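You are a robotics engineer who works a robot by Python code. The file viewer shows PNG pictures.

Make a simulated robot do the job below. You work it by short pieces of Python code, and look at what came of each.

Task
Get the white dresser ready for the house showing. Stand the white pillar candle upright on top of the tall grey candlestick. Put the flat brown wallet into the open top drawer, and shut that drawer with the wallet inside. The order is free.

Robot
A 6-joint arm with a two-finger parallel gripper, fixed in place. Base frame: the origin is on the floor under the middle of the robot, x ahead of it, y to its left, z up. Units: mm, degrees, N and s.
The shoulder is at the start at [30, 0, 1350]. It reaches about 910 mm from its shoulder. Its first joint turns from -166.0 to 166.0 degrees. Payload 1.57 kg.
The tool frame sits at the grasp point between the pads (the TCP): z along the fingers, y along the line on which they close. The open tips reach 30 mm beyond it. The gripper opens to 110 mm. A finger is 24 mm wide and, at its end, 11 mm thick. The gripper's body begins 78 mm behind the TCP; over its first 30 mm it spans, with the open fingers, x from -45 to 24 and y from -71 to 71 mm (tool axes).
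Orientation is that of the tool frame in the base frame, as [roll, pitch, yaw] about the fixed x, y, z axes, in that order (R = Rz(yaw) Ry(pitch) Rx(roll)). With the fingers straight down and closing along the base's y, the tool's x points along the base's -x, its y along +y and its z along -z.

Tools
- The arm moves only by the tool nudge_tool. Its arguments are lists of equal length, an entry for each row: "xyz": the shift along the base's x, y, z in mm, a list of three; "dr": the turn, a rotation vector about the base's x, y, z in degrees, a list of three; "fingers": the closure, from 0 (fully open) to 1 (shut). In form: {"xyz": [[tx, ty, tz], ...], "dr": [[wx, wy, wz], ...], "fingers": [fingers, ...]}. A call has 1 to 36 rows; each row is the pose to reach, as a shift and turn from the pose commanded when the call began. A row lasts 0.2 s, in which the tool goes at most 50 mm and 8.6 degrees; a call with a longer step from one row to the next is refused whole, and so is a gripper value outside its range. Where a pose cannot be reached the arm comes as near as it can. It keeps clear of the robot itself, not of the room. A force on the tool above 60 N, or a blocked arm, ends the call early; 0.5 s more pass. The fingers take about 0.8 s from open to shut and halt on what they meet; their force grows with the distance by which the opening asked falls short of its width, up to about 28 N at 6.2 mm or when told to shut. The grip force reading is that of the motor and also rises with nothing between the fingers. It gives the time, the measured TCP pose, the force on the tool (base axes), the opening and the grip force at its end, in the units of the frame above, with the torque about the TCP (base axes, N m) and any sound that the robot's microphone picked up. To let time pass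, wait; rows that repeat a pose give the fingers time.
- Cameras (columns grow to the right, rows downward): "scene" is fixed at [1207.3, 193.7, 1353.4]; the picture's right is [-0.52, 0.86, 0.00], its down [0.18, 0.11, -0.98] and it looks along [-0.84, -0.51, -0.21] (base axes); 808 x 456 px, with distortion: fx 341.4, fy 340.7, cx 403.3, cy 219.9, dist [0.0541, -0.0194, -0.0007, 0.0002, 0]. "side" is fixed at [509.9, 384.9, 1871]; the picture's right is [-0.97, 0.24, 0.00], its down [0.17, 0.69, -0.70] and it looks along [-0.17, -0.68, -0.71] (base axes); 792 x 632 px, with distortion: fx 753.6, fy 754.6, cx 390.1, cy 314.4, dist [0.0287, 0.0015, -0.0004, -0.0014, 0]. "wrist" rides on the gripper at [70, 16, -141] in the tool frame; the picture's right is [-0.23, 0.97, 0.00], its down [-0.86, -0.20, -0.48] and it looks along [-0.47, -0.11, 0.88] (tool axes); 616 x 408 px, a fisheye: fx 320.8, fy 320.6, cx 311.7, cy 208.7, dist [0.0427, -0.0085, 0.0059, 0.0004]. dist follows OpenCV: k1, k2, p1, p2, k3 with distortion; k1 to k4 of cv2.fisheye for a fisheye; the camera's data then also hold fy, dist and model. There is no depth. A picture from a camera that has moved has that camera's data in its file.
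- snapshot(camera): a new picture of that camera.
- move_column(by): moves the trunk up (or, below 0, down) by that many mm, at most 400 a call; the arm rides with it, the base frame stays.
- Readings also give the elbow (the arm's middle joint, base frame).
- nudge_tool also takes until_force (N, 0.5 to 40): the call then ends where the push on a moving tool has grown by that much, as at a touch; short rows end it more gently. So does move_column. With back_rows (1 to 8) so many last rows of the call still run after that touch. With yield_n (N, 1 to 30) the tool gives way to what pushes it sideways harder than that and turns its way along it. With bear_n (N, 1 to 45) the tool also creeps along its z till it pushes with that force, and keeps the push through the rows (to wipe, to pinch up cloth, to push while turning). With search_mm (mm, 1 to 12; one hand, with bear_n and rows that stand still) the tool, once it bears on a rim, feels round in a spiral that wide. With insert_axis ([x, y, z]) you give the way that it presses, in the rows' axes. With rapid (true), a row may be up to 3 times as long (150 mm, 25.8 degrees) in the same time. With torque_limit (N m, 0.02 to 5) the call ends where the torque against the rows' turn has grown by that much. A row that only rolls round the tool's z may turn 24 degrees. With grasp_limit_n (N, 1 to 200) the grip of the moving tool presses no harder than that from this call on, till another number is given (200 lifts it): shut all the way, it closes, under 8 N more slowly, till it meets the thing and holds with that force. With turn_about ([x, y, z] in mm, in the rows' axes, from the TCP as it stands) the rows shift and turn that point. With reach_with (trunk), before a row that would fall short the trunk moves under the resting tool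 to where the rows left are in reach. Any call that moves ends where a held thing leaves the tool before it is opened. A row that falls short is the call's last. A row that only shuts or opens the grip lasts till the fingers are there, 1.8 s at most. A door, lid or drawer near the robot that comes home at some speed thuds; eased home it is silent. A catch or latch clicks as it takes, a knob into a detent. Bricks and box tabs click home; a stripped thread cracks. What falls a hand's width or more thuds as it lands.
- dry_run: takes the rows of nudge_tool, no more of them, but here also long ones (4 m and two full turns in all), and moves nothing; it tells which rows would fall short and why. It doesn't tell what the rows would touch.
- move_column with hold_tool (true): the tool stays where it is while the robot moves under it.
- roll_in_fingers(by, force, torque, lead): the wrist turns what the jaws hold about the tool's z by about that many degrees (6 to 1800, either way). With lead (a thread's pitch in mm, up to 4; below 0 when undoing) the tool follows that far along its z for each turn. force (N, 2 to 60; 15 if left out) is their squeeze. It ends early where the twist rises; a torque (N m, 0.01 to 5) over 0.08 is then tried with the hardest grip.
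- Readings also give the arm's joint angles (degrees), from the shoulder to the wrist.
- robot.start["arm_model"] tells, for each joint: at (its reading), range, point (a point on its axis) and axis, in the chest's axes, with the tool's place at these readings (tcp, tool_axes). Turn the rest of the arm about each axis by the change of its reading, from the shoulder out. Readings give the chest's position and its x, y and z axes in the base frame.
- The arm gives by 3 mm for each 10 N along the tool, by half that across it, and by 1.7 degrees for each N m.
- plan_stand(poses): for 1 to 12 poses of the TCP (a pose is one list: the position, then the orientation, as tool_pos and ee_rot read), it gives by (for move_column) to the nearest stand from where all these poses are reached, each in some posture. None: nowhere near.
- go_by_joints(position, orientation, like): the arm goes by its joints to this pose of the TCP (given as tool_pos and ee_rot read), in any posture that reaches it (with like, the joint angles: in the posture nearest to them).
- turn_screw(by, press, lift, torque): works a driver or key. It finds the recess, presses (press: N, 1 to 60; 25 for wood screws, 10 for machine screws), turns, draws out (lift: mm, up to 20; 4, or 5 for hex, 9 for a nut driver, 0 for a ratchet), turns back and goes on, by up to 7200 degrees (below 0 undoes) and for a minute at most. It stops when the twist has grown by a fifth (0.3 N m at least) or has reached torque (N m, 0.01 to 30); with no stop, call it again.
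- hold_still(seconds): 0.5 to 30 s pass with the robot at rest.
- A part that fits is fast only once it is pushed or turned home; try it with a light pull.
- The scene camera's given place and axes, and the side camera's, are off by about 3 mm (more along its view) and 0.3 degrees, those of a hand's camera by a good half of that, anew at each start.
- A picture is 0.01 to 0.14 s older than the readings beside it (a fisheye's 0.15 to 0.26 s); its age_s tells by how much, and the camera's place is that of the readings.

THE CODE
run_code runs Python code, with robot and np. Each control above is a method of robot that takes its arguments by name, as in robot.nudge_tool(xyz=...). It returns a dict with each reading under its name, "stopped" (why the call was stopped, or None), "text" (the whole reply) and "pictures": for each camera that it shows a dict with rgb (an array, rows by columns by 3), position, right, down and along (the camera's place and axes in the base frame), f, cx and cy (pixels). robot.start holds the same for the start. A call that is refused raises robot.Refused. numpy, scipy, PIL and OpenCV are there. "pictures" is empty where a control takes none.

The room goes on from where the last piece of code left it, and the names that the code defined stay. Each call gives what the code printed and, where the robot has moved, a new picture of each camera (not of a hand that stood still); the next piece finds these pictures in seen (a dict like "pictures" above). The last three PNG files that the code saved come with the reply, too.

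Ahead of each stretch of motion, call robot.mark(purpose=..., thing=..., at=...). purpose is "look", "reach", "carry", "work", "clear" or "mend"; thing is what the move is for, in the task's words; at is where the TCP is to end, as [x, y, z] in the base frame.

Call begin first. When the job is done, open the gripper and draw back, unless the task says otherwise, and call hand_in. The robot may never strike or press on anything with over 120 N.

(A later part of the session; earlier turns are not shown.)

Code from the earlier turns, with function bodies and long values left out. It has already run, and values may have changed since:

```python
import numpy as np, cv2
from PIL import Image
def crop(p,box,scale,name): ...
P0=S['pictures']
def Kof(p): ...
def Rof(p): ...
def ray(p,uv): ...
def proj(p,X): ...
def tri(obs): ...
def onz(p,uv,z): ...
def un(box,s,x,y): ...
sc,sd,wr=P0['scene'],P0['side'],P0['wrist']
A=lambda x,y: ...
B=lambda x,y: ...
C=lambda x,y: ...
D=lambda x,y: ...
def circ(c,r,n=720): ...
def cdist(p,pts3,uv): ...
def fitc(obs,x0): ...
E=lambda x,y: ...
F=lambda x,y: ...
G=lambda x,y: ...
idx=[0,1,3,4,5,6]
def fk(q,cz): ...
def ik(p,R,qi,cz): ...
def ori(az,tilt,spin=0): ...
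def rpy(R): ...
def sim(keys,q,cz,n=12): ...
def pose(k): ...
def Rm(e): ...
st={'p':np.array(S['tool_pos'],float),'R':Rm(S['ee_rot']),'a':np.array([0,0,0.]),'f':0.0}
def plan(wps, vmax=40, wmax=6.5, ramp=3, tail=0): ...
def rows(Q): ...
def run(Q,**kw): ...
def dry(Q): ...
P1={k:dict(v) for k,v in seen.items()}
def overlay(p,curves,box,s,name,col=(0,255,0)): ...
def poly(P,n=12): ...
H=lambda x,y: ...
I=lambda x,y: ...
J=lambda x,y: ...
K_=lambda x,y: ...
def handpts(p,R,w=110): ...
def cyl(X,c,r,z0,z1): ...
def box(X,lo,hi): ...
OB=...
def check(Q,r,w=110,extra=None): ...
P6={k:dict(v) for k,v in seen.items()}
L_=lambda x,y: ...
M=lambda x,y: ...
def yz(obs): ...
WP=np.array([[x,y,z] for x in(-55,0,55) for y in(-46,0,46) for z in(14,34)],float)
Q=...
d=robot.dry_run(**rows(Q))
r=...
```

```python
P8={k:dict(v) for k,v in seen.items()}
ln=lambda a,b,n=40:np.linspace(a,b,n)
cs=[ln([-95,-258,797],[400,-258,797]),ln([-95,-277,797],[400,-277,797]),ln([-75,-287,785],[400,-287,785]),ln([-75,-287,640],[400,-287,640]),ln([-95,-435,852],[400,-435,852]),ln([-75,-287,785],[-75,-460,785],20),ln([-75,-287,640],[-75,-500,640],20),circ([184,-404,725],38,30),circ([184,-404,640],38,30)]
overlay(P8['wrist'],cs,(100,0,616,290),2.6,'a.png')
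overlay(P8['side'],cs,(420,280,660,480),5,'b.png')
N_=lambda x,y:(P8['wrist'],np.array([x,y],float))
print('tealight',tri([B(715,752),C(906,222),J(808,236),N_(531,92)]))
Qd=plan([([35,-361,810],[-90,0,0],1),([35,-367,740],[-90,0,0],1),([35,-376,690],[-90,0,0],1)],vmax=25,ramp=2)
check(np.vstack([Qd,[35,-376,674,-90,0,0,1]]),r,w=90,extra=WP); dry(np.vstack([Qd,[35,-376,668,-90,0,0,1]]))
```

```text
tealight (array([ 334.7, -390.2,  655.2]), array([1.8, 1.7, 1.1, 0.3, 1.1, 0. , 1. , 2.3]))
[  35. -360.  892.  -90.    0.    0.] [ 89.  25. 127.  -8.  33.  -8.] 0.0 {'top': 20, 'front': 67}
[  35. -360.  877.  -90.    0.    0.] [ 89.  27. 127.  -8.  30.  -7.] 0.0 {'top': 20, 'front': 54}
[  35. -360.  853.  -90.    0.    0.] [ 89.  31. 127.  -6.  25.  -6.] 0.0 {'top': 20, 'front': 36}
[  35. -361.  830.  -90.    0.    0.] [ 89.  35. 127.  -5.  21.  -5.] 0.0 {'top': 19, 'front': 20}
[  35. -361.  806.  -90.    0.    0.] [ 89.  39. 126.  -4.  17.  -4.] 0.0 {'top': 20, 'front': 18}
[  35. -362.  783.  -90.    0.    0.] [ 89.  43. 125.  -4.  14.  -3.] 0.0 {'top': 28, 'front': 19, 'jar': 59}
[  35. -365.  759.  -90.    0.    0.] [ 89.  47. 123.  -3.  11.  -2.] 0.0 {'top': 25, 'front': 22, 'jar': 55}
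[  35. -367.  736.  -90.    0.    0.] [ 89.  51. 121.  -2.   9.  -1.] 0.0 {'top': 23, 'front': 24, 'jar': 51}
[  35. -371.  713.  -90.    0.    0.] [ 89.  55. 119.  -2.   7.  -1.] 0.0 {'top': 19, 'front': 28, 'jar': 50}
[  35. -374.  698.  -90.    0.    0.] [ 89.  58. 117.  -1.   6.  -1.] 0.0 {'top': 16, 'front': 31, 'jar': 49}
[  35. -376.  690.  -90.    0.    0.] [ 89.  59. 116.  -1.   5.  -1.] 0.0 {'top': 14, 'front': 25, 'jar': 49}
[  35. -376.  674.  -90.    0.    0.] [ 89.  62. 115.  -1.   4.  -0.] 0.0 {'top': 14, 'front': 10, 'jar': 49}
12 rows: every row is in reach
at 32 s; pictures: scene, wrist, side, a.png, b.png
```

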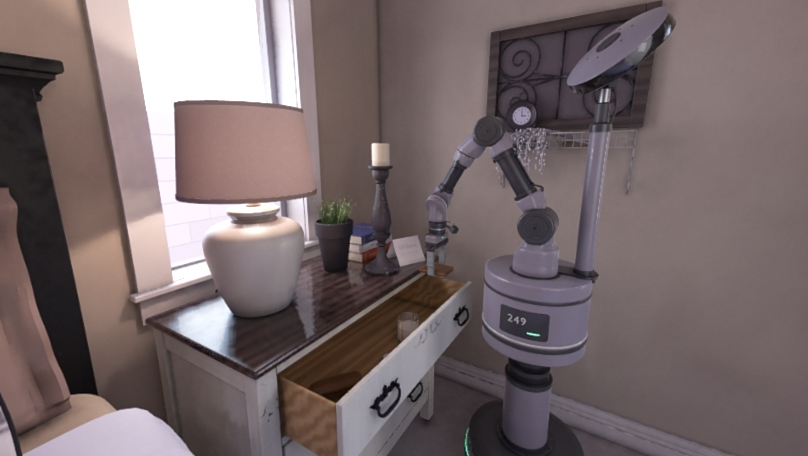

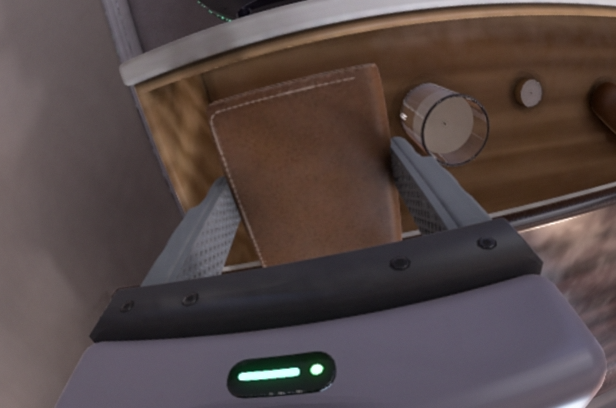

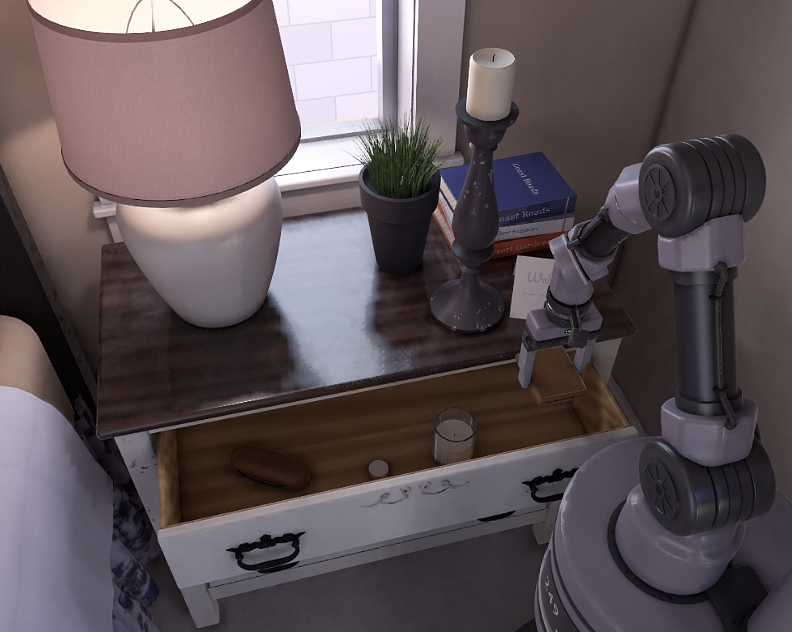

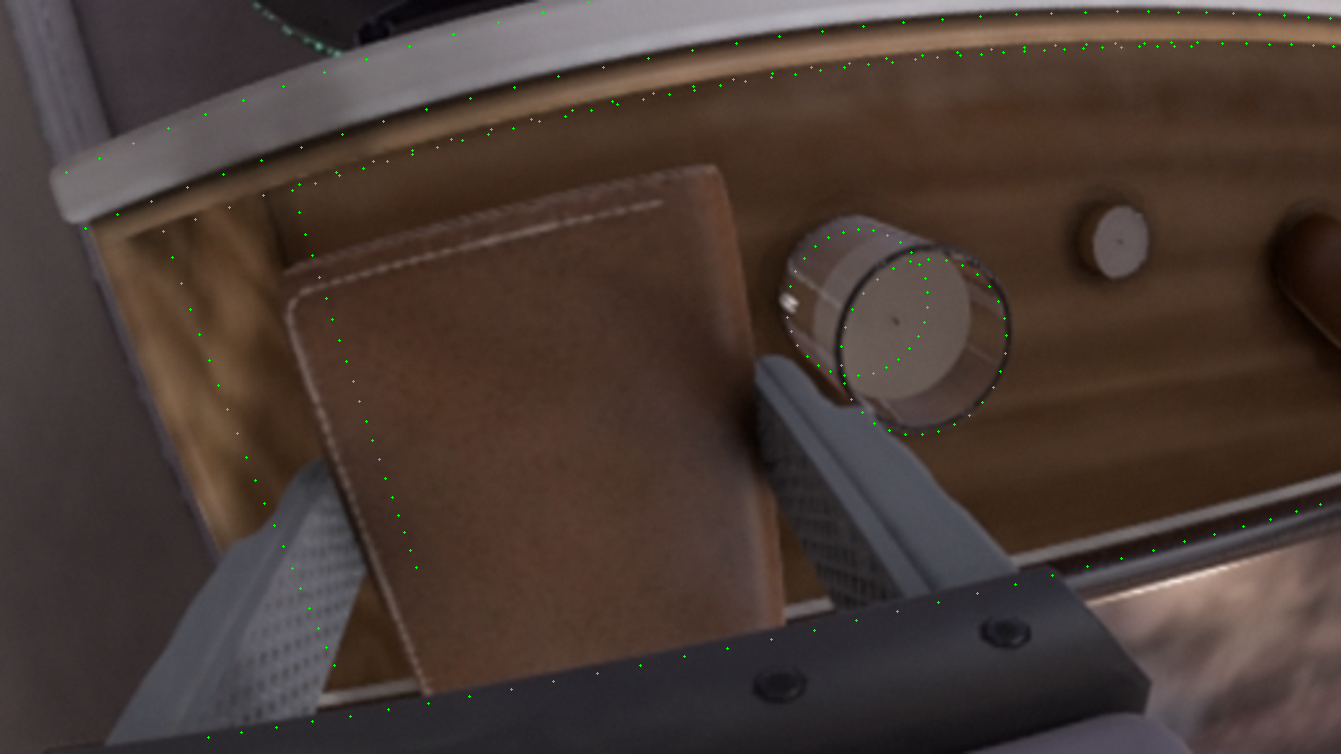

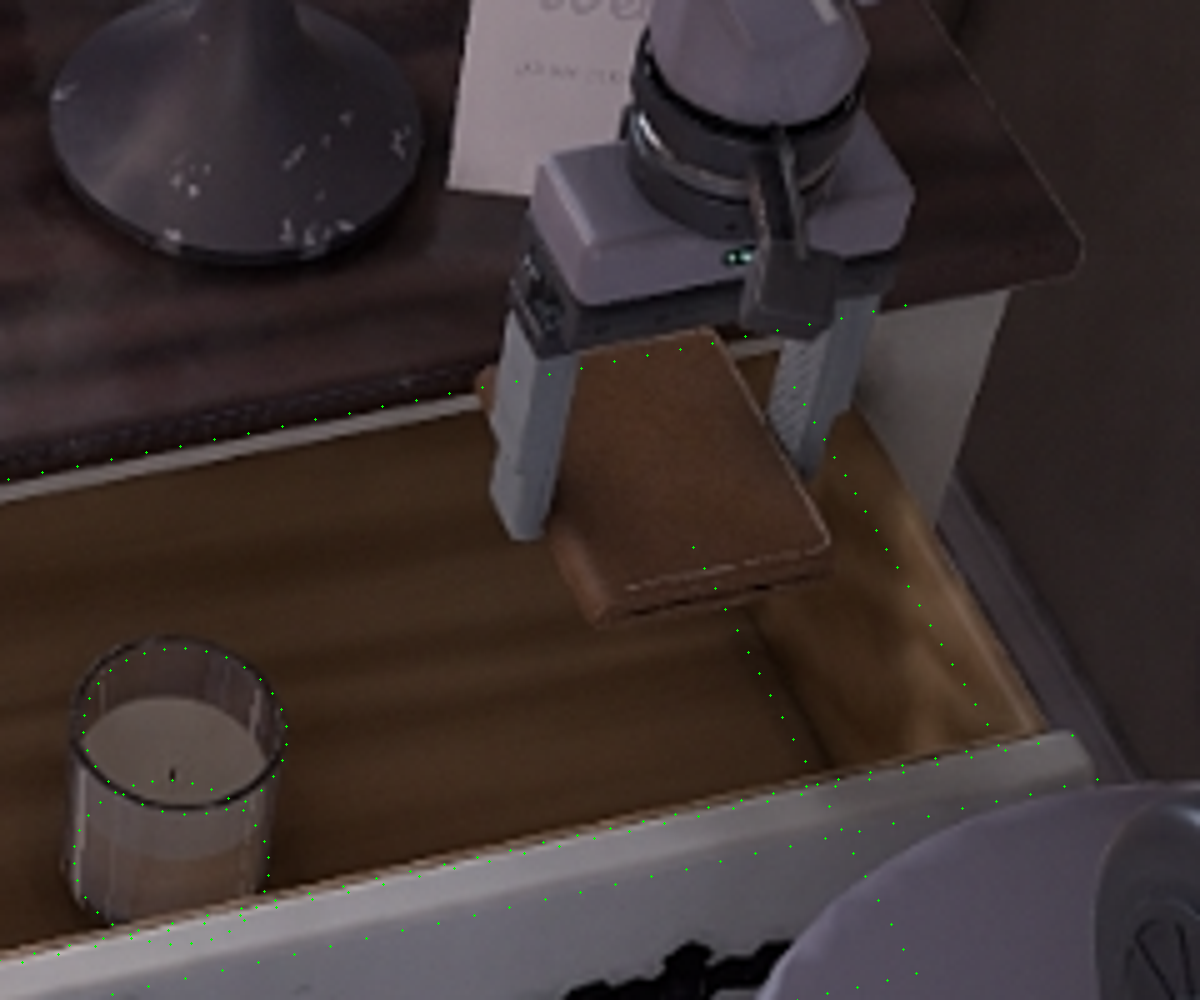

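```python
Q=plan([([35,-360,810],[-90,0,0],1),([35,-366,740],[-90,0,0],1),([35,-374,692],[-90,0,0],1)],vmax=25,ramp=2)
r=run(Q)
if not r['stopped'] and np.linalg.norm(r['force'])<4:
    zs=[688,684.5,681.5]+list(np.arange(679.5,660,-1.5))
    r=run(np.array([[35,-374.5,z,-90,0,0,1] for z in zs]),until_force=3); r9=r
```

```text
time: 34.2
tool_pos: [36.1, -372.3, 693.0]
ee_rot: [-179.7, 0.3, 89.8]
force: [0.6, -0.4, 0.3]
wrist_torque: [-0.02, 0.01, 0.0]
width: 88.7
finger_force: 15.5
joint angles: [89.0, 58.6, 0.0, 116.9, -5.0, 4.8, 3.7]
elbow: [34.0, -311.1, 1249.0]
joints allow a turn about the tool's z of: [180.0, -180.0]
trunk travel left (down, up): [-94.0, 496.0]
chest position: [0.3, 0.1, 1100.7]
chest axes: [[1.0, 0.0, 0.0], [0.0, 1.0, 0.0001], [0.0, -0.0001, 1.0]]
time: 36.9
tool_pos: [36.1, -373.9, 671.8]
ee_rot: [-179.8, 0.2, 89.8]
force: [0.2, 0.4, 0.0]
wrist_torque: [0.09, 0.0, -0.03]
width: 88.7
finger_force: 15.8
joint angles: [89.0, 62.0, 0.0, 115.1, -5.9, 3.2, 5.3]
elbow: [38.6, -319.4, 1229.6]
joints allow a turn about the tool's z of: [180.0, -190.0]
trunk travel left (down, up): [-94.0, 496.0]
chest position: [0.3, 0.2, 1100.7]
chest axes: [[1.0, 0.0, 0.0], [0.0, 1.0, 0.0], [0.0, 0.0, 1.0]]
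stopped in row 11: the force on the tool changed by as much as was asked; the commanded pose now lies on the row's line, as far along as the tool got
STOPPED stopped in row 11: the force on the tool changed by as much as was asked; the commanded pose now lies on the row's line, as far along as the tool got
at 37 s; pictures: scene, wrist, side
```

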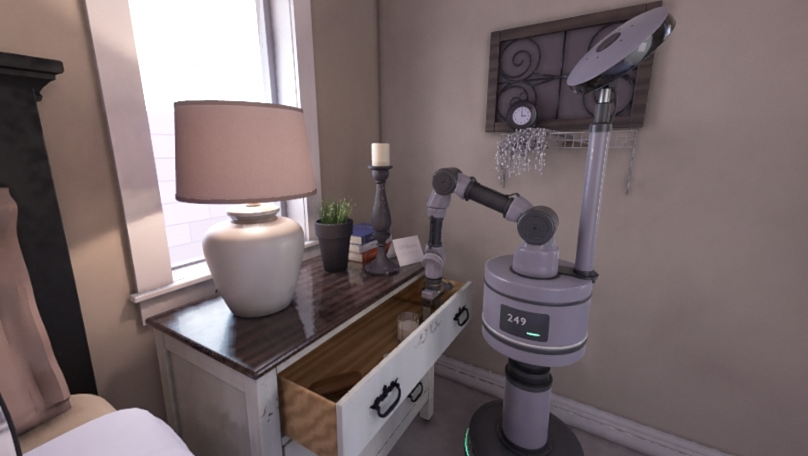

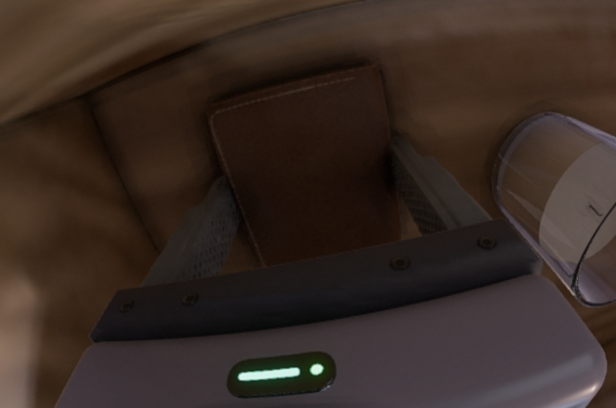

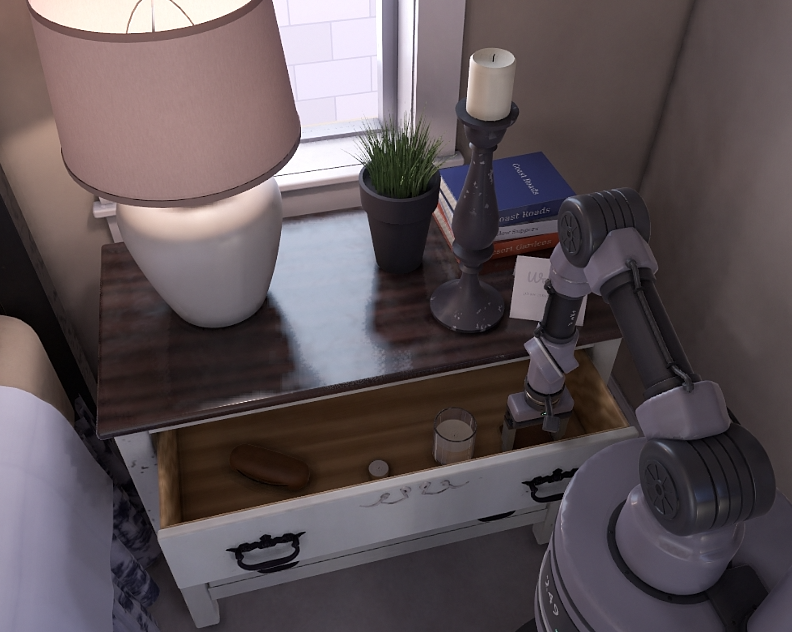

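```python
P9={k:dict(v) for k,v in seen.items()}
robot.mark(purpose='clear',thing='flat brown wallet',at=[38,-360,850])
st['f']=0.03
Q=plan([([36,-372,700],[-90,0,0],.03),([36,-364,750],[-90,0,0],.03),([38,-360,850],[-90,0,0],.03)],vmax=32,ramp=2)
Q=np.vstack([np.r_[st['p'],st['a'],0.03],Q])
rw=rows(Q); rw['xyz'][0]=[0,0,0]; rw['dr'][0]=[0,0,0]
r=robot.nudge_tool(**rw); print(r['text']); k=Q[-1]; st.update(p=k[:3].copy(),a=k[3:6].copy(),R=ori(*k[3:6]),f=0.03)
print('opening corner',tri([A(148,905),G(221,132)]))
print('opening corner -x',tri([(sc,un((380,260),9,450,95)),(sd,un((420,280),5,845,335))]))
```

```text
time: 39.6
tool_pos: [38.3, -359.4, 848.8]
ee_rot: [179.7, 0.1, 90.0]
force: [-0.5, 0.1, -0.8]
wrist_torque: [-0.01, 0.01, -0.01]
width: 106.4
finger_force: 0.0
joint angles: [88.9, 31.6, 0.0, 127.2, -5.7, 24.5, -5.4]
elbow: [33.5, -212.1, 1377.5]
joints allow a turn about the tool's z of: [180.0, -160.0]
trunk travel left (down, up): [-94.0, 496.0]
chest position: [0.3, 0.1, 1100.6]
chest axes: [[1.0, 0.0, 0.0], [0.0, 1.0, 0.0001], [0.0, -0.0001, 1.0]]
opening corner (array([ 723.2, -456.2,  819.5]), array([ 1.7,  1.5, -0.7, -1.4]))
opening corner -x (array([ -90.9, -459. ,  809.9]), array([-1. , -0.7,  0.2,  0.5]))
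at 40 s; pictures: scene, wrist, side
```

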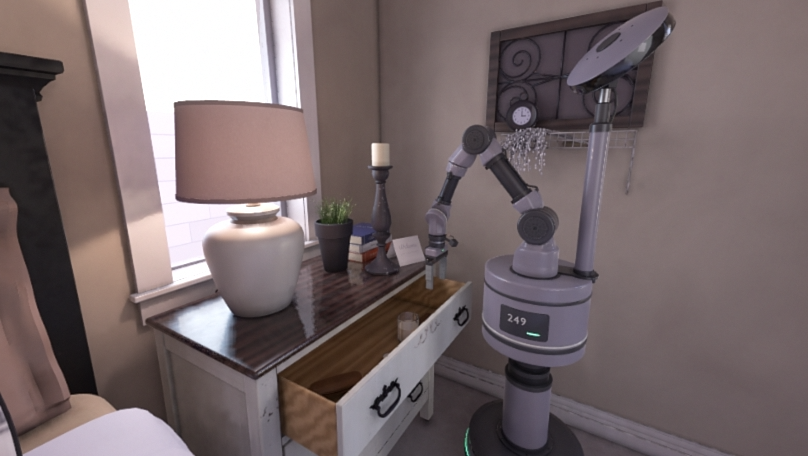

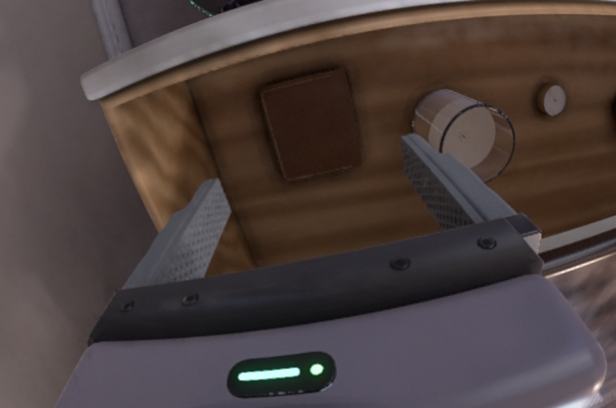

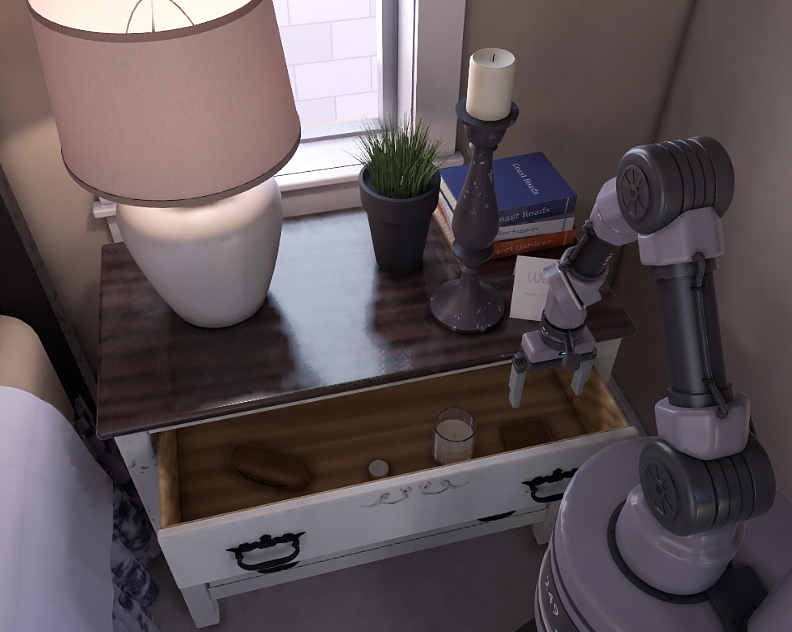

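```python
P10={k:dict(v) for k,v in seen.items()}
AP=[-90,52,-40]
Qp=plan([([170,-320,868],[-85,4,-8],.5),([290,-245,858],[-87,20,-25],1),([340,-205,805],[-90,42,-37],1),([345,-213,755],AP,1)],vmax=34,wmax=6,ramp=3)
check(Qp,r,w=60)
Qs=np.array([[345,y,755]+AP+[1] for y in (-260,-310,-360,-400,-425)],float)
OBs=dict(OB); 
print('push'); q=np.array(r['joint angles'])[idx]
for k in np.vstack([Qp,Qs]): q,e=ik(k[:3],ori(*k[3:6]),q,1100.6)
print(q.round(0),e)
R_=ori(*AP); tips=np.array([[x,y,30] for x in(-12,12) for y in(-11,11)])@R_.T; print('tip corners',tips.round(1))
X=handpts(np.array([345,-422,755.]),R_,0); print('clear of top at end',box(X,[-170,-900,835],[795,-433,861]).min().round(1))
dry(np.vstack([Qp,Qs]))
```

```text
[  46. -359.  852.  -90.    0.   -0.] [ 87.  31. 127.  -6.  25.  -4.] 0.0 {'top': 64, 'front': 68}
[  61. -355.  855.  -89.    0.   -1.] [ 85.  30. 128.  -6.  25.  -3.] 0.0 {'top': 66, 'front': 67}
[  84. -350.  859.  -87.    1.   -2.] [ 81.  29. 129.  -6.  25.  -2.] 0.0 {'front': 64}
[ 115. -341.  864.  -86.    2.   -4.] [ 76.  28. 130.  -7.  24.   1.] 0.0 {'front': 60}
[ 145. -330.  867.  -85.    3.   -6.] [ 70.  27. 132.  -8.  22.   6.] 0.0 {'front': 53}
[ 175. -318.  868.  -85.    4.   -8.] [ 64.  26. 133. -10.  20.  12.] 0.0 {'front': 45}
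[ 203. -303.  867.  -85.    7.  -12.] [ 58.  26. 134. -16.  17.  23.] 0.0 {'front': 39}
[ 231. -286.  866.  -86.   10.  -15.] [ 51.  26. 136. -31.  13.  43.] 0.0 {'front': 35}
[ 257. -269.  863.  -86.   14.  -19.] [ 43.  26. 138. -59.  13.  74.] 0.0 {'front': 32}
[ 281. -251.  860.  -87.   18.  -23.] [ 36.  27. 138. -83.  16. 101.] 0.0 {'front': 33}
[ 300. -237.  855.  -87.   23.  -27.] [ 28.  30. 139. -97.  22. 115.] 0.0 {'front': 31}
[ 315. -224.  845.  -88.   28.  -30.] [  21.   33.  138. -104.   30.  124.] 0.0 {'front': 28}
[ 327. -213.  832.  -89.   33.  -33.] [  15.   38.  137. -108.   37.  128.] 0.0 {'front': 24}
[ 336. -207.  816.  -90.   39.  -36.] [  10.   44.  134. -110.   44.  130.] 0.0 {'front': 17}
[ 341. -205.  798.  -90.   44.  -38.] [   7.   50.  132. -112.   51.  132.] 0.0 {'front': 8}
[ 344. -208.  778.  -90.   48.  -39.] [   5.   56.  129. -115.   57.  133.] 0.0 {'front': 4}
[ 345. -211.  763.  -90.   51.  -40.] [   4.   61.  126. -116.   60.  133.] 0.0 {'front': 1}
[ 345. -213.  755.  -90.   52.  -40.] [   4.   63.  125. -117.   62.  133.] 0.0 {'front': -1}
push
[  37.   64.  110. -138.   57.  119.] 6.24752656605362e-13
tip corners [[ -0.7 -33.7  -5.7]
 [ 16.1 -24.9 -16.8]
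 [-16.1 -22.3 -20.1]
 [  0.7 -13.6 -31.3]]
clear of top at end 36.6
23 rows: every row is in reach
at 40 s; pictures: scene, wrist, side
```

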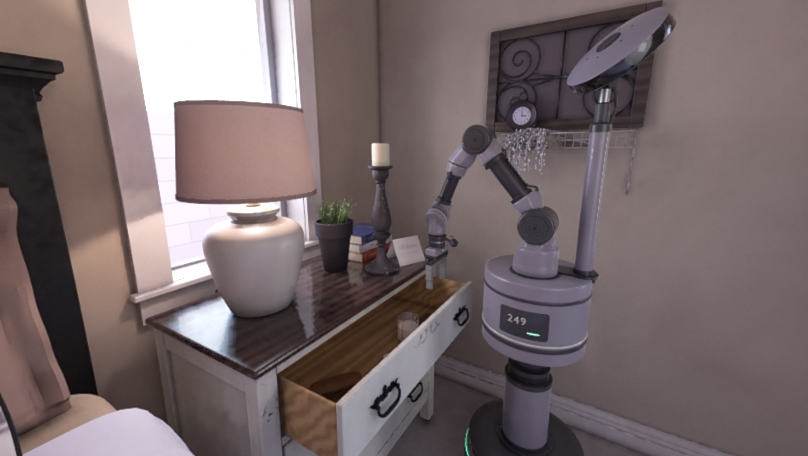

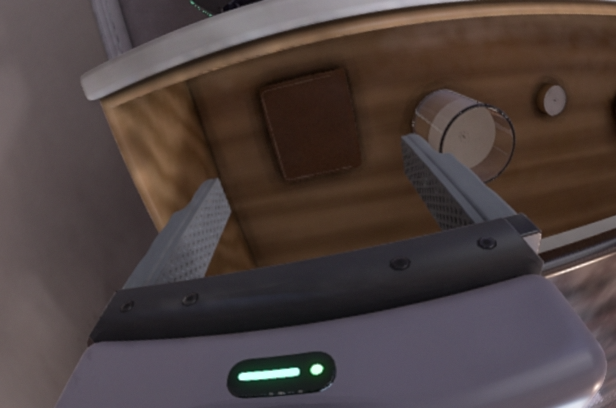

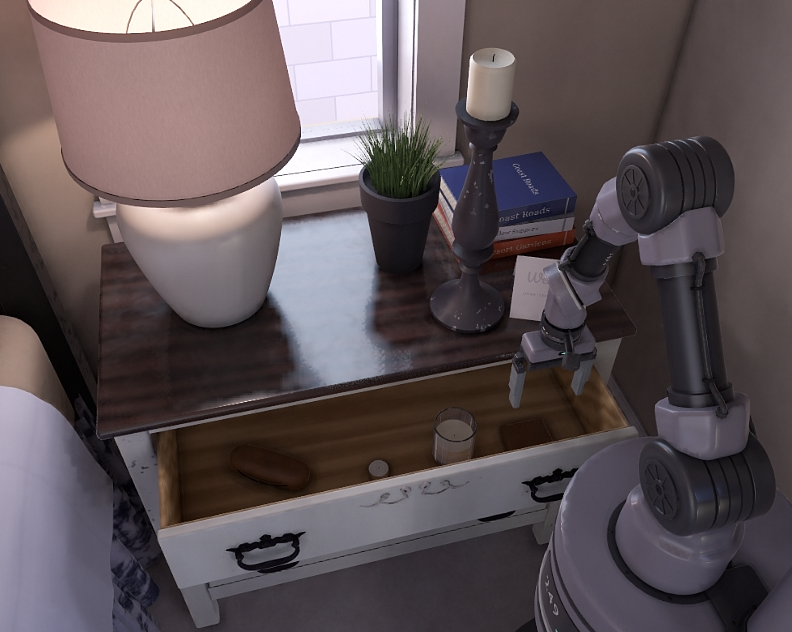

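```python
st['a']=np.array([-120.,0,-30]); assert np.allclose(ori(*st['a']),ori(-90,0,0))
Qp=plan([([165,-325,870],[-120,7,-42],.5),([290,-245,860],[-106,22,-45],.98),([338,-202,808],[-94,42,-42],.98),([342,-208,755],AP,.98)],vmax=34,wmax=6,ramp=3,tail=1)
check(Qp,r,w=4); d=robot.dry_run(**rows(Qp)); print(d['text'])
if 'every row is in reach' in d['text']:
    robot.mark(purpose='reach',thing='open top drawer',at=[342,-224,755])
    r=run(Qp); r11=r
```

```text
[  46. -359.  852. -120.    0.  -31.] [ 87.  31. 127.  -7.  25.  -4.] 0.0 {'top': 64, 'front': 69}
[  62. -356.  856. -120.    1.  -33.] [ 84.  30. 128.  -8.  24.  -2.] 0.0 {'top': 66, 'front': 68}
[  87. -351.  861. -120.    2.  -36.] [ 80.  29. 129. -10.  24.   2.] 0.0 {'front': 67}
[ 119. -341.  867. -120.    4.  -39.] [ 74.  27. 131. -14.  23.   9.] 0.0 {'front': 64}
[ 151. -330.  870. -120.    6.  -41.] [ 67.  26. 132. -20.  22.  21.] 0.0 {'front': 59}
[ 182. -317.  870. -120.    8.  -43.] [ 59.  26. 133. -29.  21.  34.] 0.0 {'front': 50}
[ 212. -301.  869. -117.   11.  -44.] [ 52.  26. 133. -39.  21.  48.] 0.0 {'front': 41}
[ 240. -282.  867. -114.   14.  -44.] [ 44.  27. 134. -49.  22.  61.] 0.0 {'front': 36}
[ 267. -263.  864. -110.   18.  -45.] [ 36.  28. 134. -61.  24.  74.] 0.0 {'front': 33}
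[ 290. -245.  860. -106.   22.  -45.] [ 29.  30. 134. -71.  28.  86.] 0.0 {'front': 34}
[ 308. -229.  852. -102.   27.  -45.] [ 22.  33. 134. -82.  32.  98.] 0.0 {'front': 31}
[ 323. -215.  839.  -99.   32.  -44.] [ 15.  38. 133. -91.  38. 109.] 0.0 {'front': 28}
[ 334. -205.  822.  -96.   38.  -43.] [ 10.  43. 132. -99.  44. 118.] 0.0 {'front': 25}
[ 339. -202.  802.  -93.   44.  -42.] [   6.   50.  131. -107.   51.  125.] 0.0 {'front': 23}
[ 341. -204.  780.  -92.   48.  -41.] [   4.   56.  128. -112.   56.  130.] 0.0 {'front': 20}
[ 342. -206.  763.  -90.   51.  -40.] [   3.   61.  126. -115.   60.  133.] 0.0 {'front': 17}
[ 342. -208.  755.  -90.   52.  -40.] [   3.   63.  125. -116.   62.  134.] 0.0 {'front': 16}
[ 342. -208.  755.  -90.   52.  -40.] [   3.   63.  125. -116.   62.  134.] 0.0 {'front': 16}
every row is in reach
time: 43.6
tool_pos: [340.7, -205.7, 755.1]
ee_rot: [-140.8, 37.0, 143.6]
force: [1.4, 0.2, 0.0]
wrist_torque: [0.0, 0.01, -0.02]
width: 2.4
finger_force: 0.0
joint angles: [2.9, 63.0, 0.0, 125.7, -116.4, 61.8, 134.4]
elbow: [355.2, -15.5, 1226.6]
joints allow a turn about the tool's z of: [30.0, -300.0]
trunk travel left (down, up): [-94.0, 496.0]
chest position: [0.3, 0.2, 1100.7]
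chest axes: [[1.0, 0.0, 0.0], [0.0, 1.0, 0.0], [0.0, 0.0, 1.0]]
at 44 s; pictures: scene, wrist, side
```

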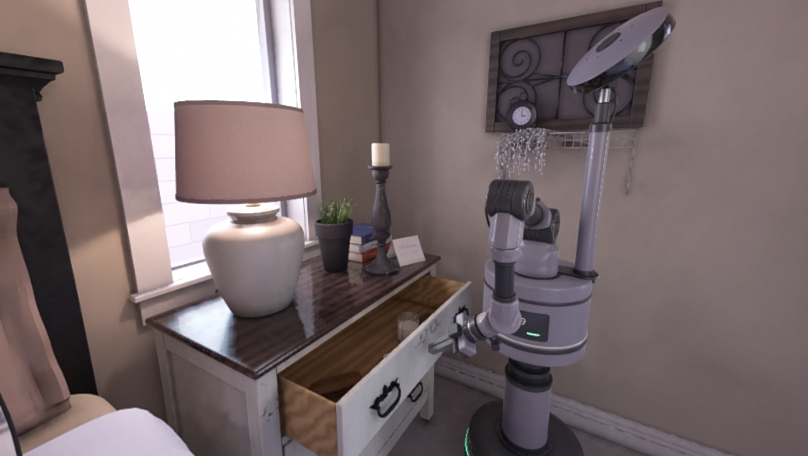

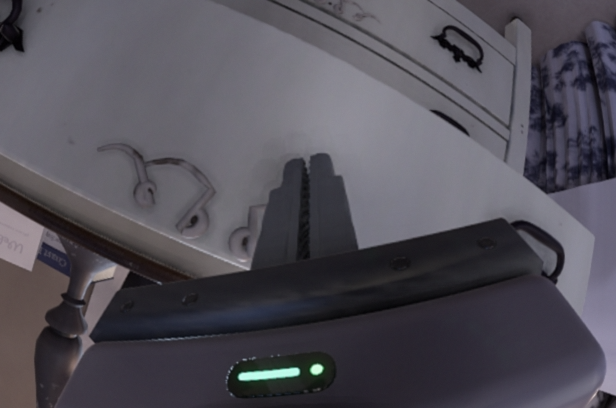

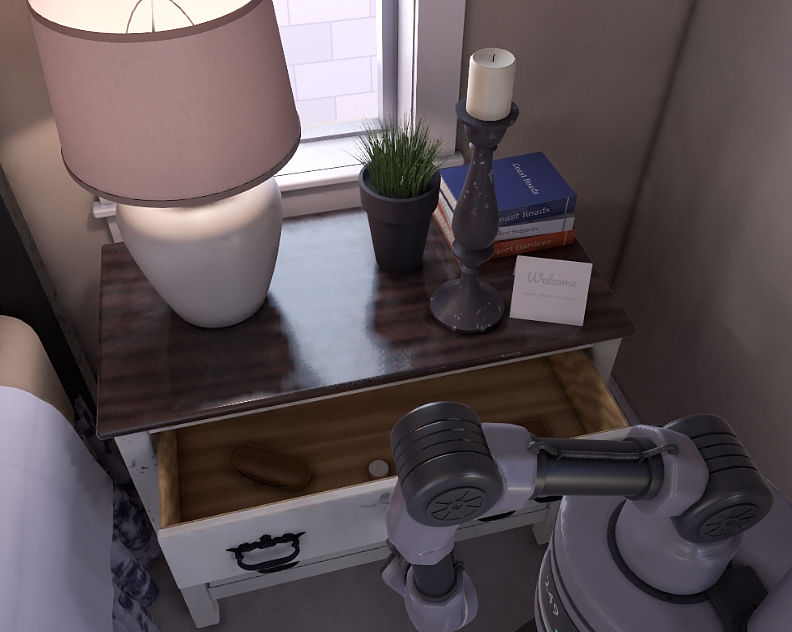

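```python
robot.mark(purpose='work',thing='open top drawer',at=[342,-420,755])
steps=[5,6,6,6,7,9,11]+[13]*8+[10,8,5]
ys=-208-np.cumsum(steps); print(ys)
r=run(np.array([[342,y,755]+AP+[.98] for y in ys],float)); r12=r
```

```text
[-213 -219 -225 -231 -238 -247 -258 -271 -284 -297 -310 -323 -336 -349 -362 -372 -380 -385]
time: 47.6
tool_pos: [340.7, -382.9, 755.5]
ee_rot: [-140.8, 37.1, 143.5]
force: [-1.3, 3.5, 1.6]
wrist_torque: [0.0, -0.01, -0.03]
width: 2.4
finger_force: 0.1
joint angles: [31.9, 63.5, 0.0, 115.4, -137.2, 59.9, 122.7]
elbow: [305.9, -172.2, 1220.1]
joints allow a turn about the tool's z of: [50.0, -290.0]
trunk travel left (down, up): [-94.0, 496.0]
chest position: [0.1, 0.5, 1100.7]
chest axes: [[1.0, 0.0, 0.0002], [0.0, 1.0, -0.0003], [-0.0002, 0.0003, 1.0]]
at 48 s; pictures: scene, wrist, side
```

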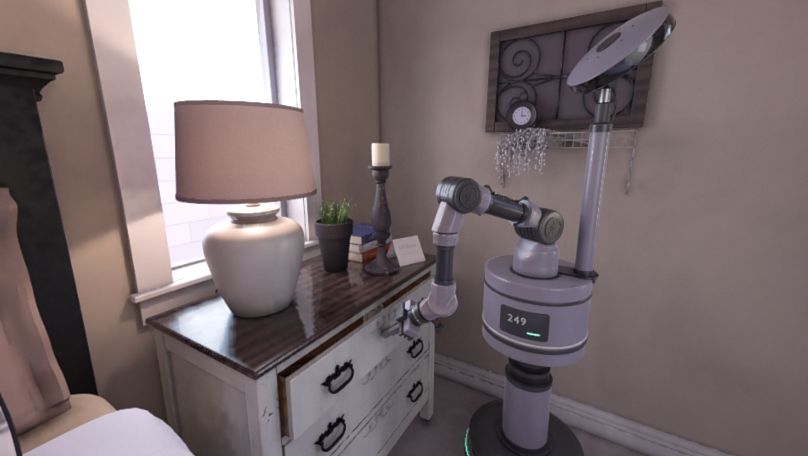

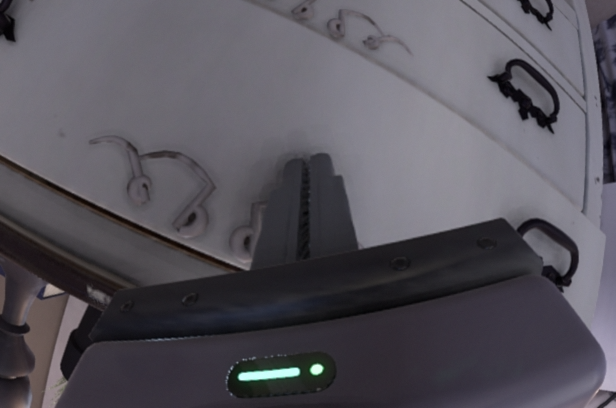

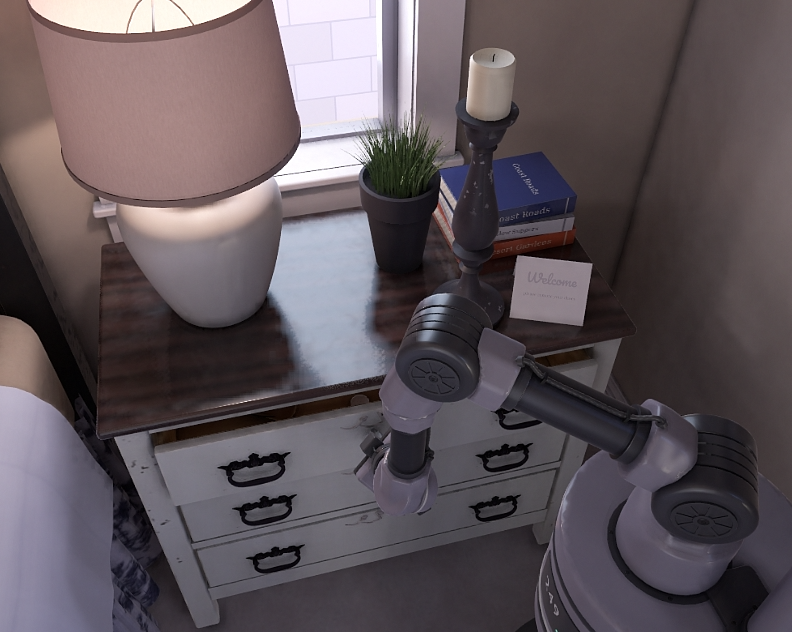

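```python
ys=-385-np.cumsum([4]*6+[2.5]*12); print(ys)
r=run(np.array([[342,y,755]+AP+[.98] for y in ys],float),until_force=10); r13=r
P13={k:dict(v) for k,v in r['pictures'].items()} if r['pictures'] else None
```

```text
[-389.  -393.  -397.  -401.  -405.  -409.  -411.5 -414.  -416.5 -419.  -421.5 -424.  -426.5 -429.  -431.5 -434.  -436.5 -439. ]
time: 51.1
tool_pos: [339.2, -420.6, 756.0]
ee_rot: [-141.2, 36.8, 143.6]
force: [0.2, 3.0, -1.4]
wrist_torque: [0.08, -0.02, 0.01]
width: 2.3
finger_force: 0.2
joint angles: [36.9, 63.8, 0.0, 111.3, -138.8, 56.8, 119.6]
elbow: [286.1, -196.8, 1220.2]
joints allow a turn about the tool's z of: [50.0, -290.0]
trunk travel left (down, up): [-94.0, 496.0]
chest position: [0.4, 0.3, 1100.7]
chest axes: [[1.0, 0.0, -0.0001], [0.0, 1.0, -0.0001], [0.0001, 0.0001, 1.0]]
stopped in row 15: the force on the tool changed by as much as was asked; the commanded pose now lies on the row's line, as far along as the tool got
STOPPED stopped in row 15: the force on the tool changed by as much as was asked; the commanded pose now lies on the row's line, as far along as the tool got
at 51 s; pictures: scene, wrist, side
```

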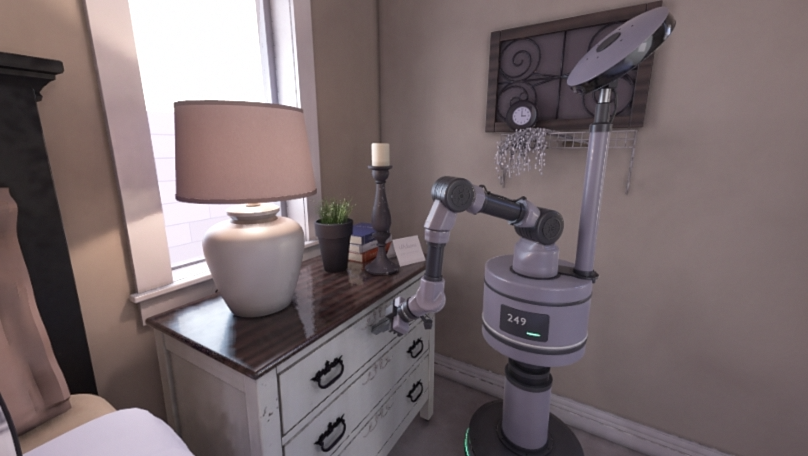

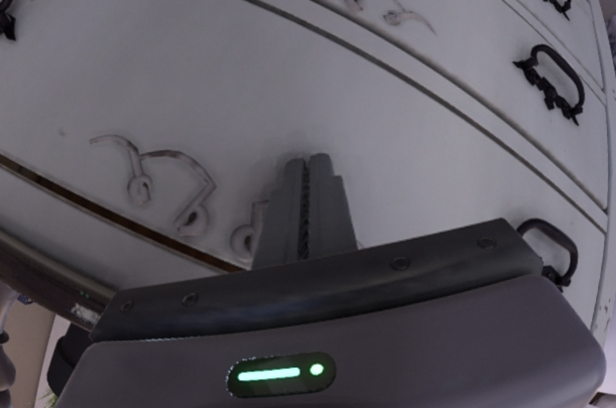

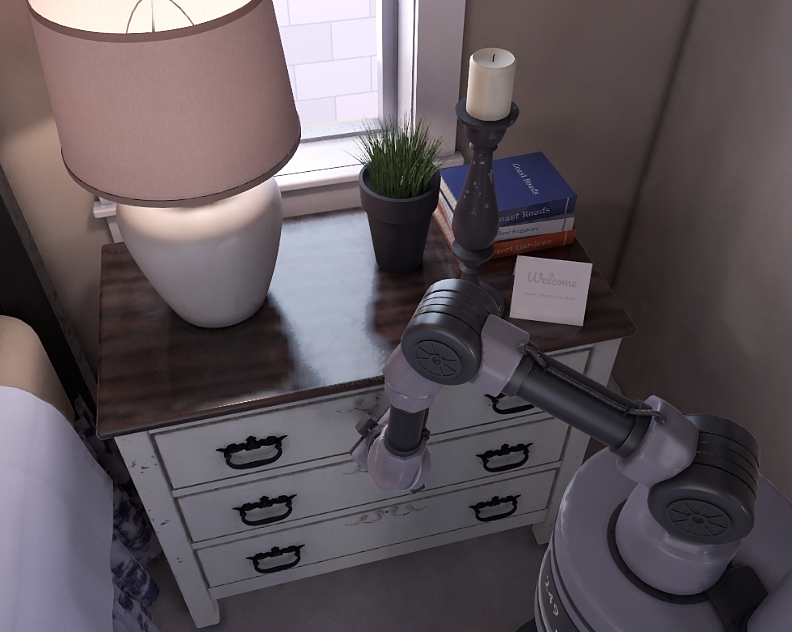

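```python
Q=plan([([341,-375,765],AP,.98),([348,-290,810],[-90,46,-40],0)],vmax=28,ramp=2,tail=2)
d=robot.dry_run(**rows(Q)); print(Q.round(2),d['text'])
if 'every row is in reach' in d['text']:
    robot.mark(purpose='clear',thing='top drawer',at=[348,-290,810])
    r=run(Q)
```

```text
[[ 339.43 -412.68  756.96  -90.     52.    -40.      0.98]
 [ 339.99 -396.96  759.67  -90.     52.    -40.      0.98]
 [ 341.07 -373.74  765.36  -90.     52.    -40.      0.98]
 [ 342.43 -351.19  773.26  -90.     51.47  -40.      0.89]
 [ 344.05 -329.65  783.56  -90.     50.15  -40.      0.68]
 [ 345.92 -309.23  795.9   -90.     48.26  -40.      0.37]
 [ 347.28 -296.28  805.12  -90.     46.78  -40.      0.13]
 [ 348.   -290.    810.    -90.     46.    -40.      0.  ]
 [ 348.   -290.    810.    -90.     46.    -40.      0.  ]
 [ 348.   -290.    810.    -90.     46.    -40.      0.  ]] every row is in reach
time: 53.1
tool_pos: [349.7, -292.9, 809.2]
ee_rot: [-145.8, 33.9, 140.8]
force: [-0.1, -0.2, -1.1]
mean force: [-0.4, -0.32, 0.09]
wrist_torque: [-0.03, -0.02, 0.0]
width: 109.5
finger_force: 0.0
joint angles: [19.8, 50.6, 0.0, 126.8, -121.6, 53.5, 122.5]
elbow: [302.5, -96.0, 1287.2]
joints allow a turn about the tool's z of: [50.0, -290.0]
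trunk travel left (down, up): [-94.0, 496.0]
chest position: [0.3, -0.0, 1100.7]
chest axes: [[1.0, 0.0, 0.0], [0.0, 1.0, 0.0002], [0.0, -0.0002, 1.0]]
at 53 s; pictures: scene, wrist, side
```

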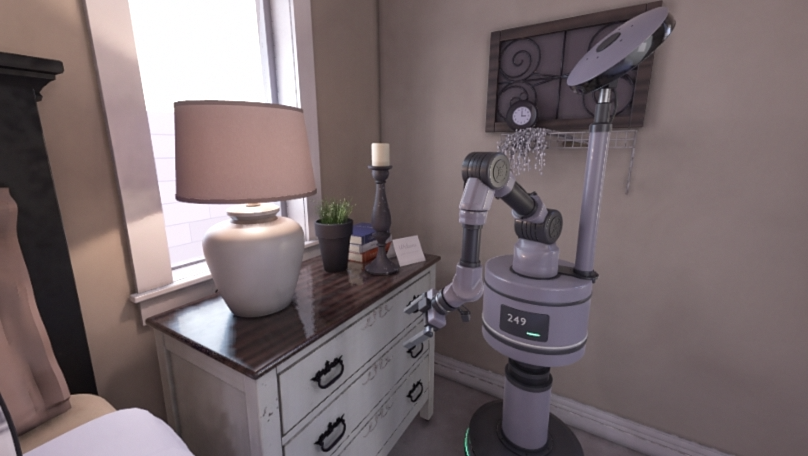

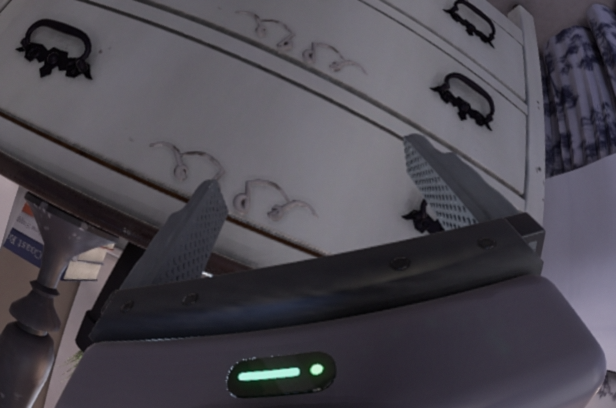

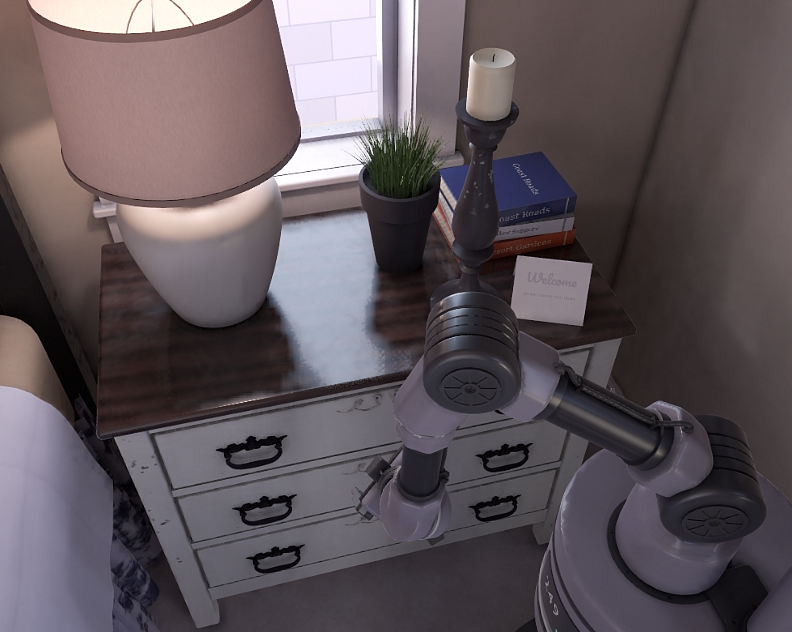

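```python
crop(seen['side'],(120,390,330,600),4.5,'a.png')
crop(seen['scene'],(250,130,450,456),3.5,'b.png')
Image.fromarray(np.hstack([P0['side']['rgb'][30:350,340:620],seen['side']['rgb'][30:350,340:620]])).resize((1400,800),Image.BICUBIC).save('c.png')
```

```text
at 53 s; pictures: a.png, b.png, c.png
```

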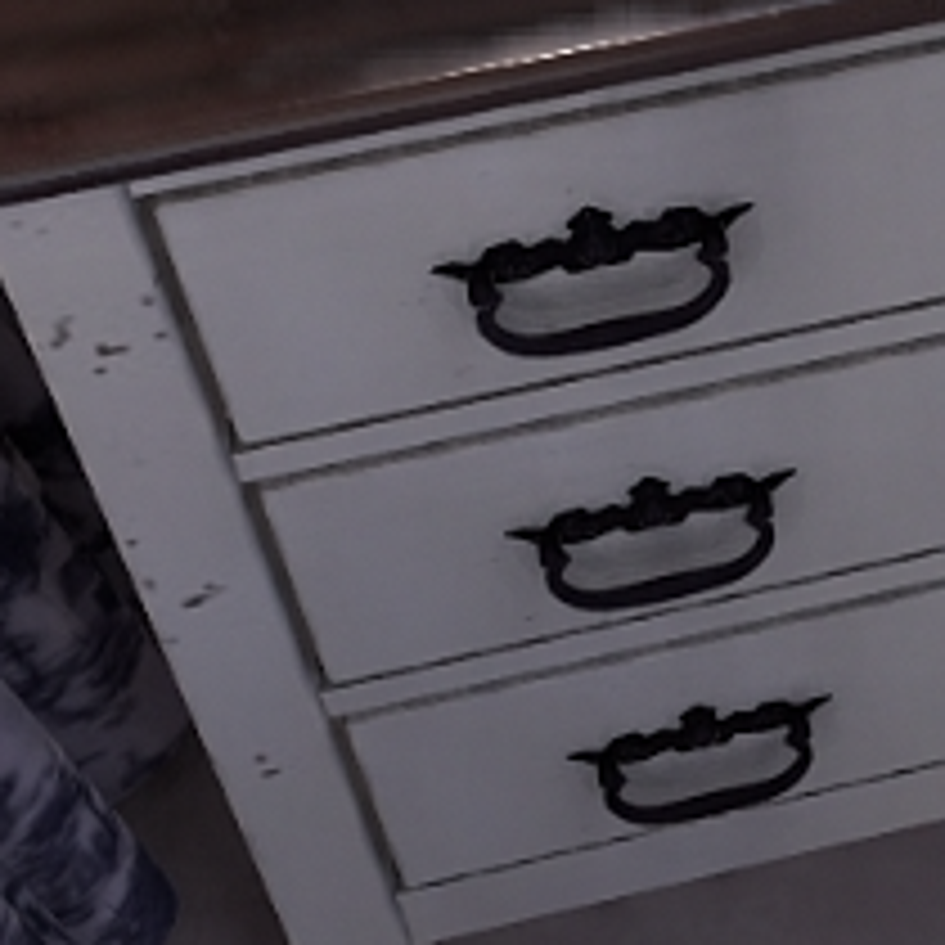

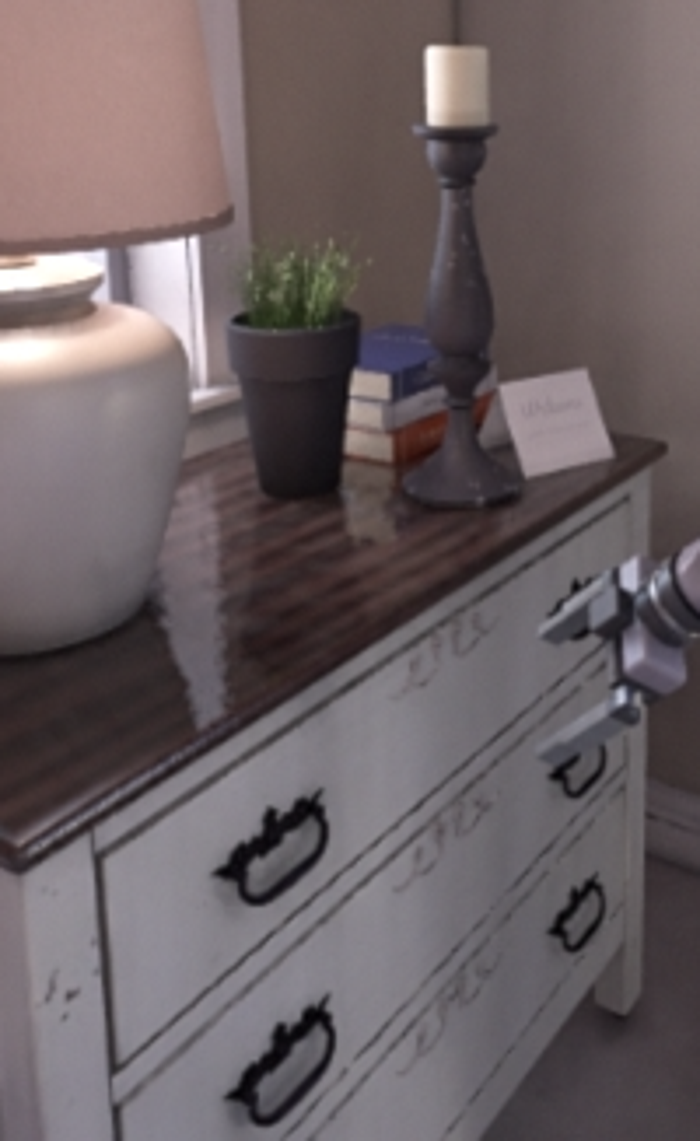

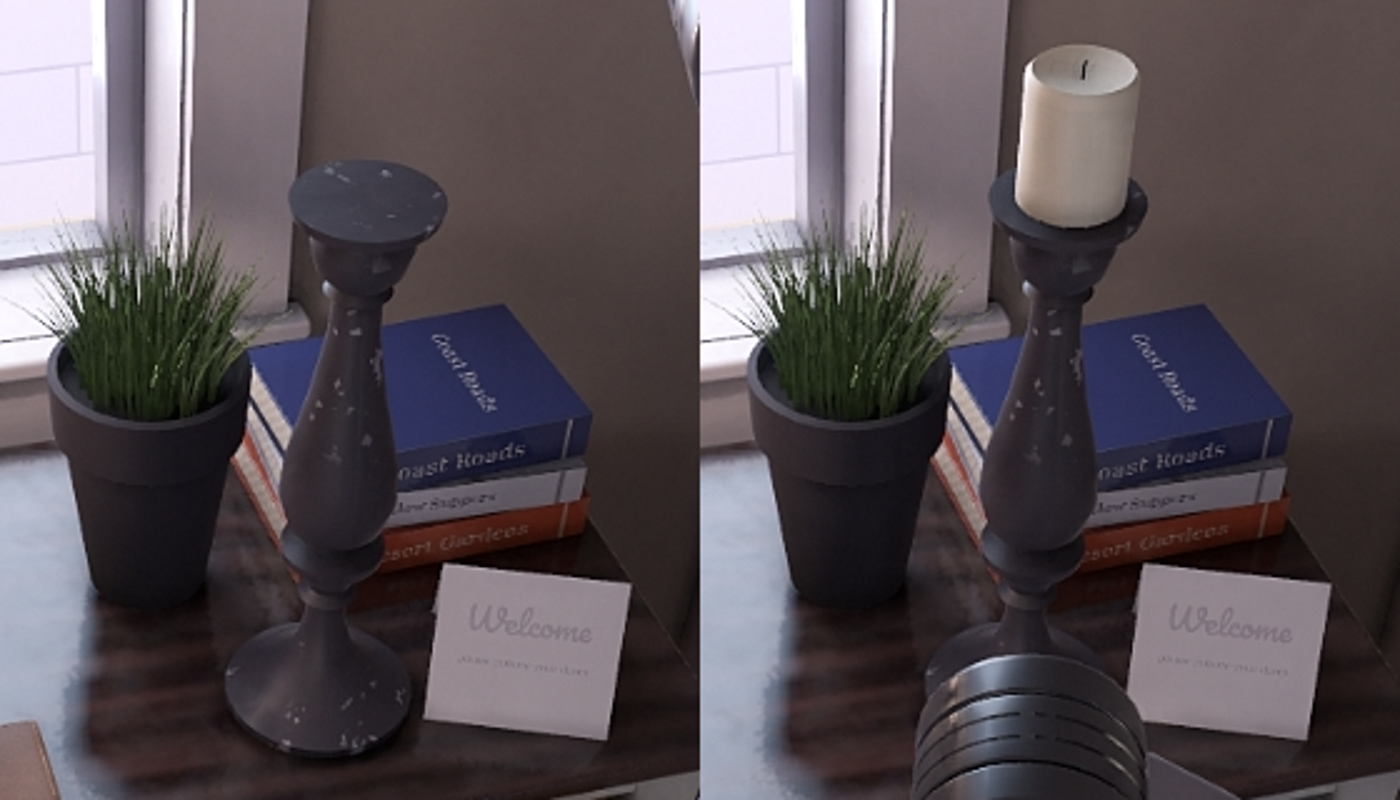

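Request:
hand_in()

```text
Handed in.
```

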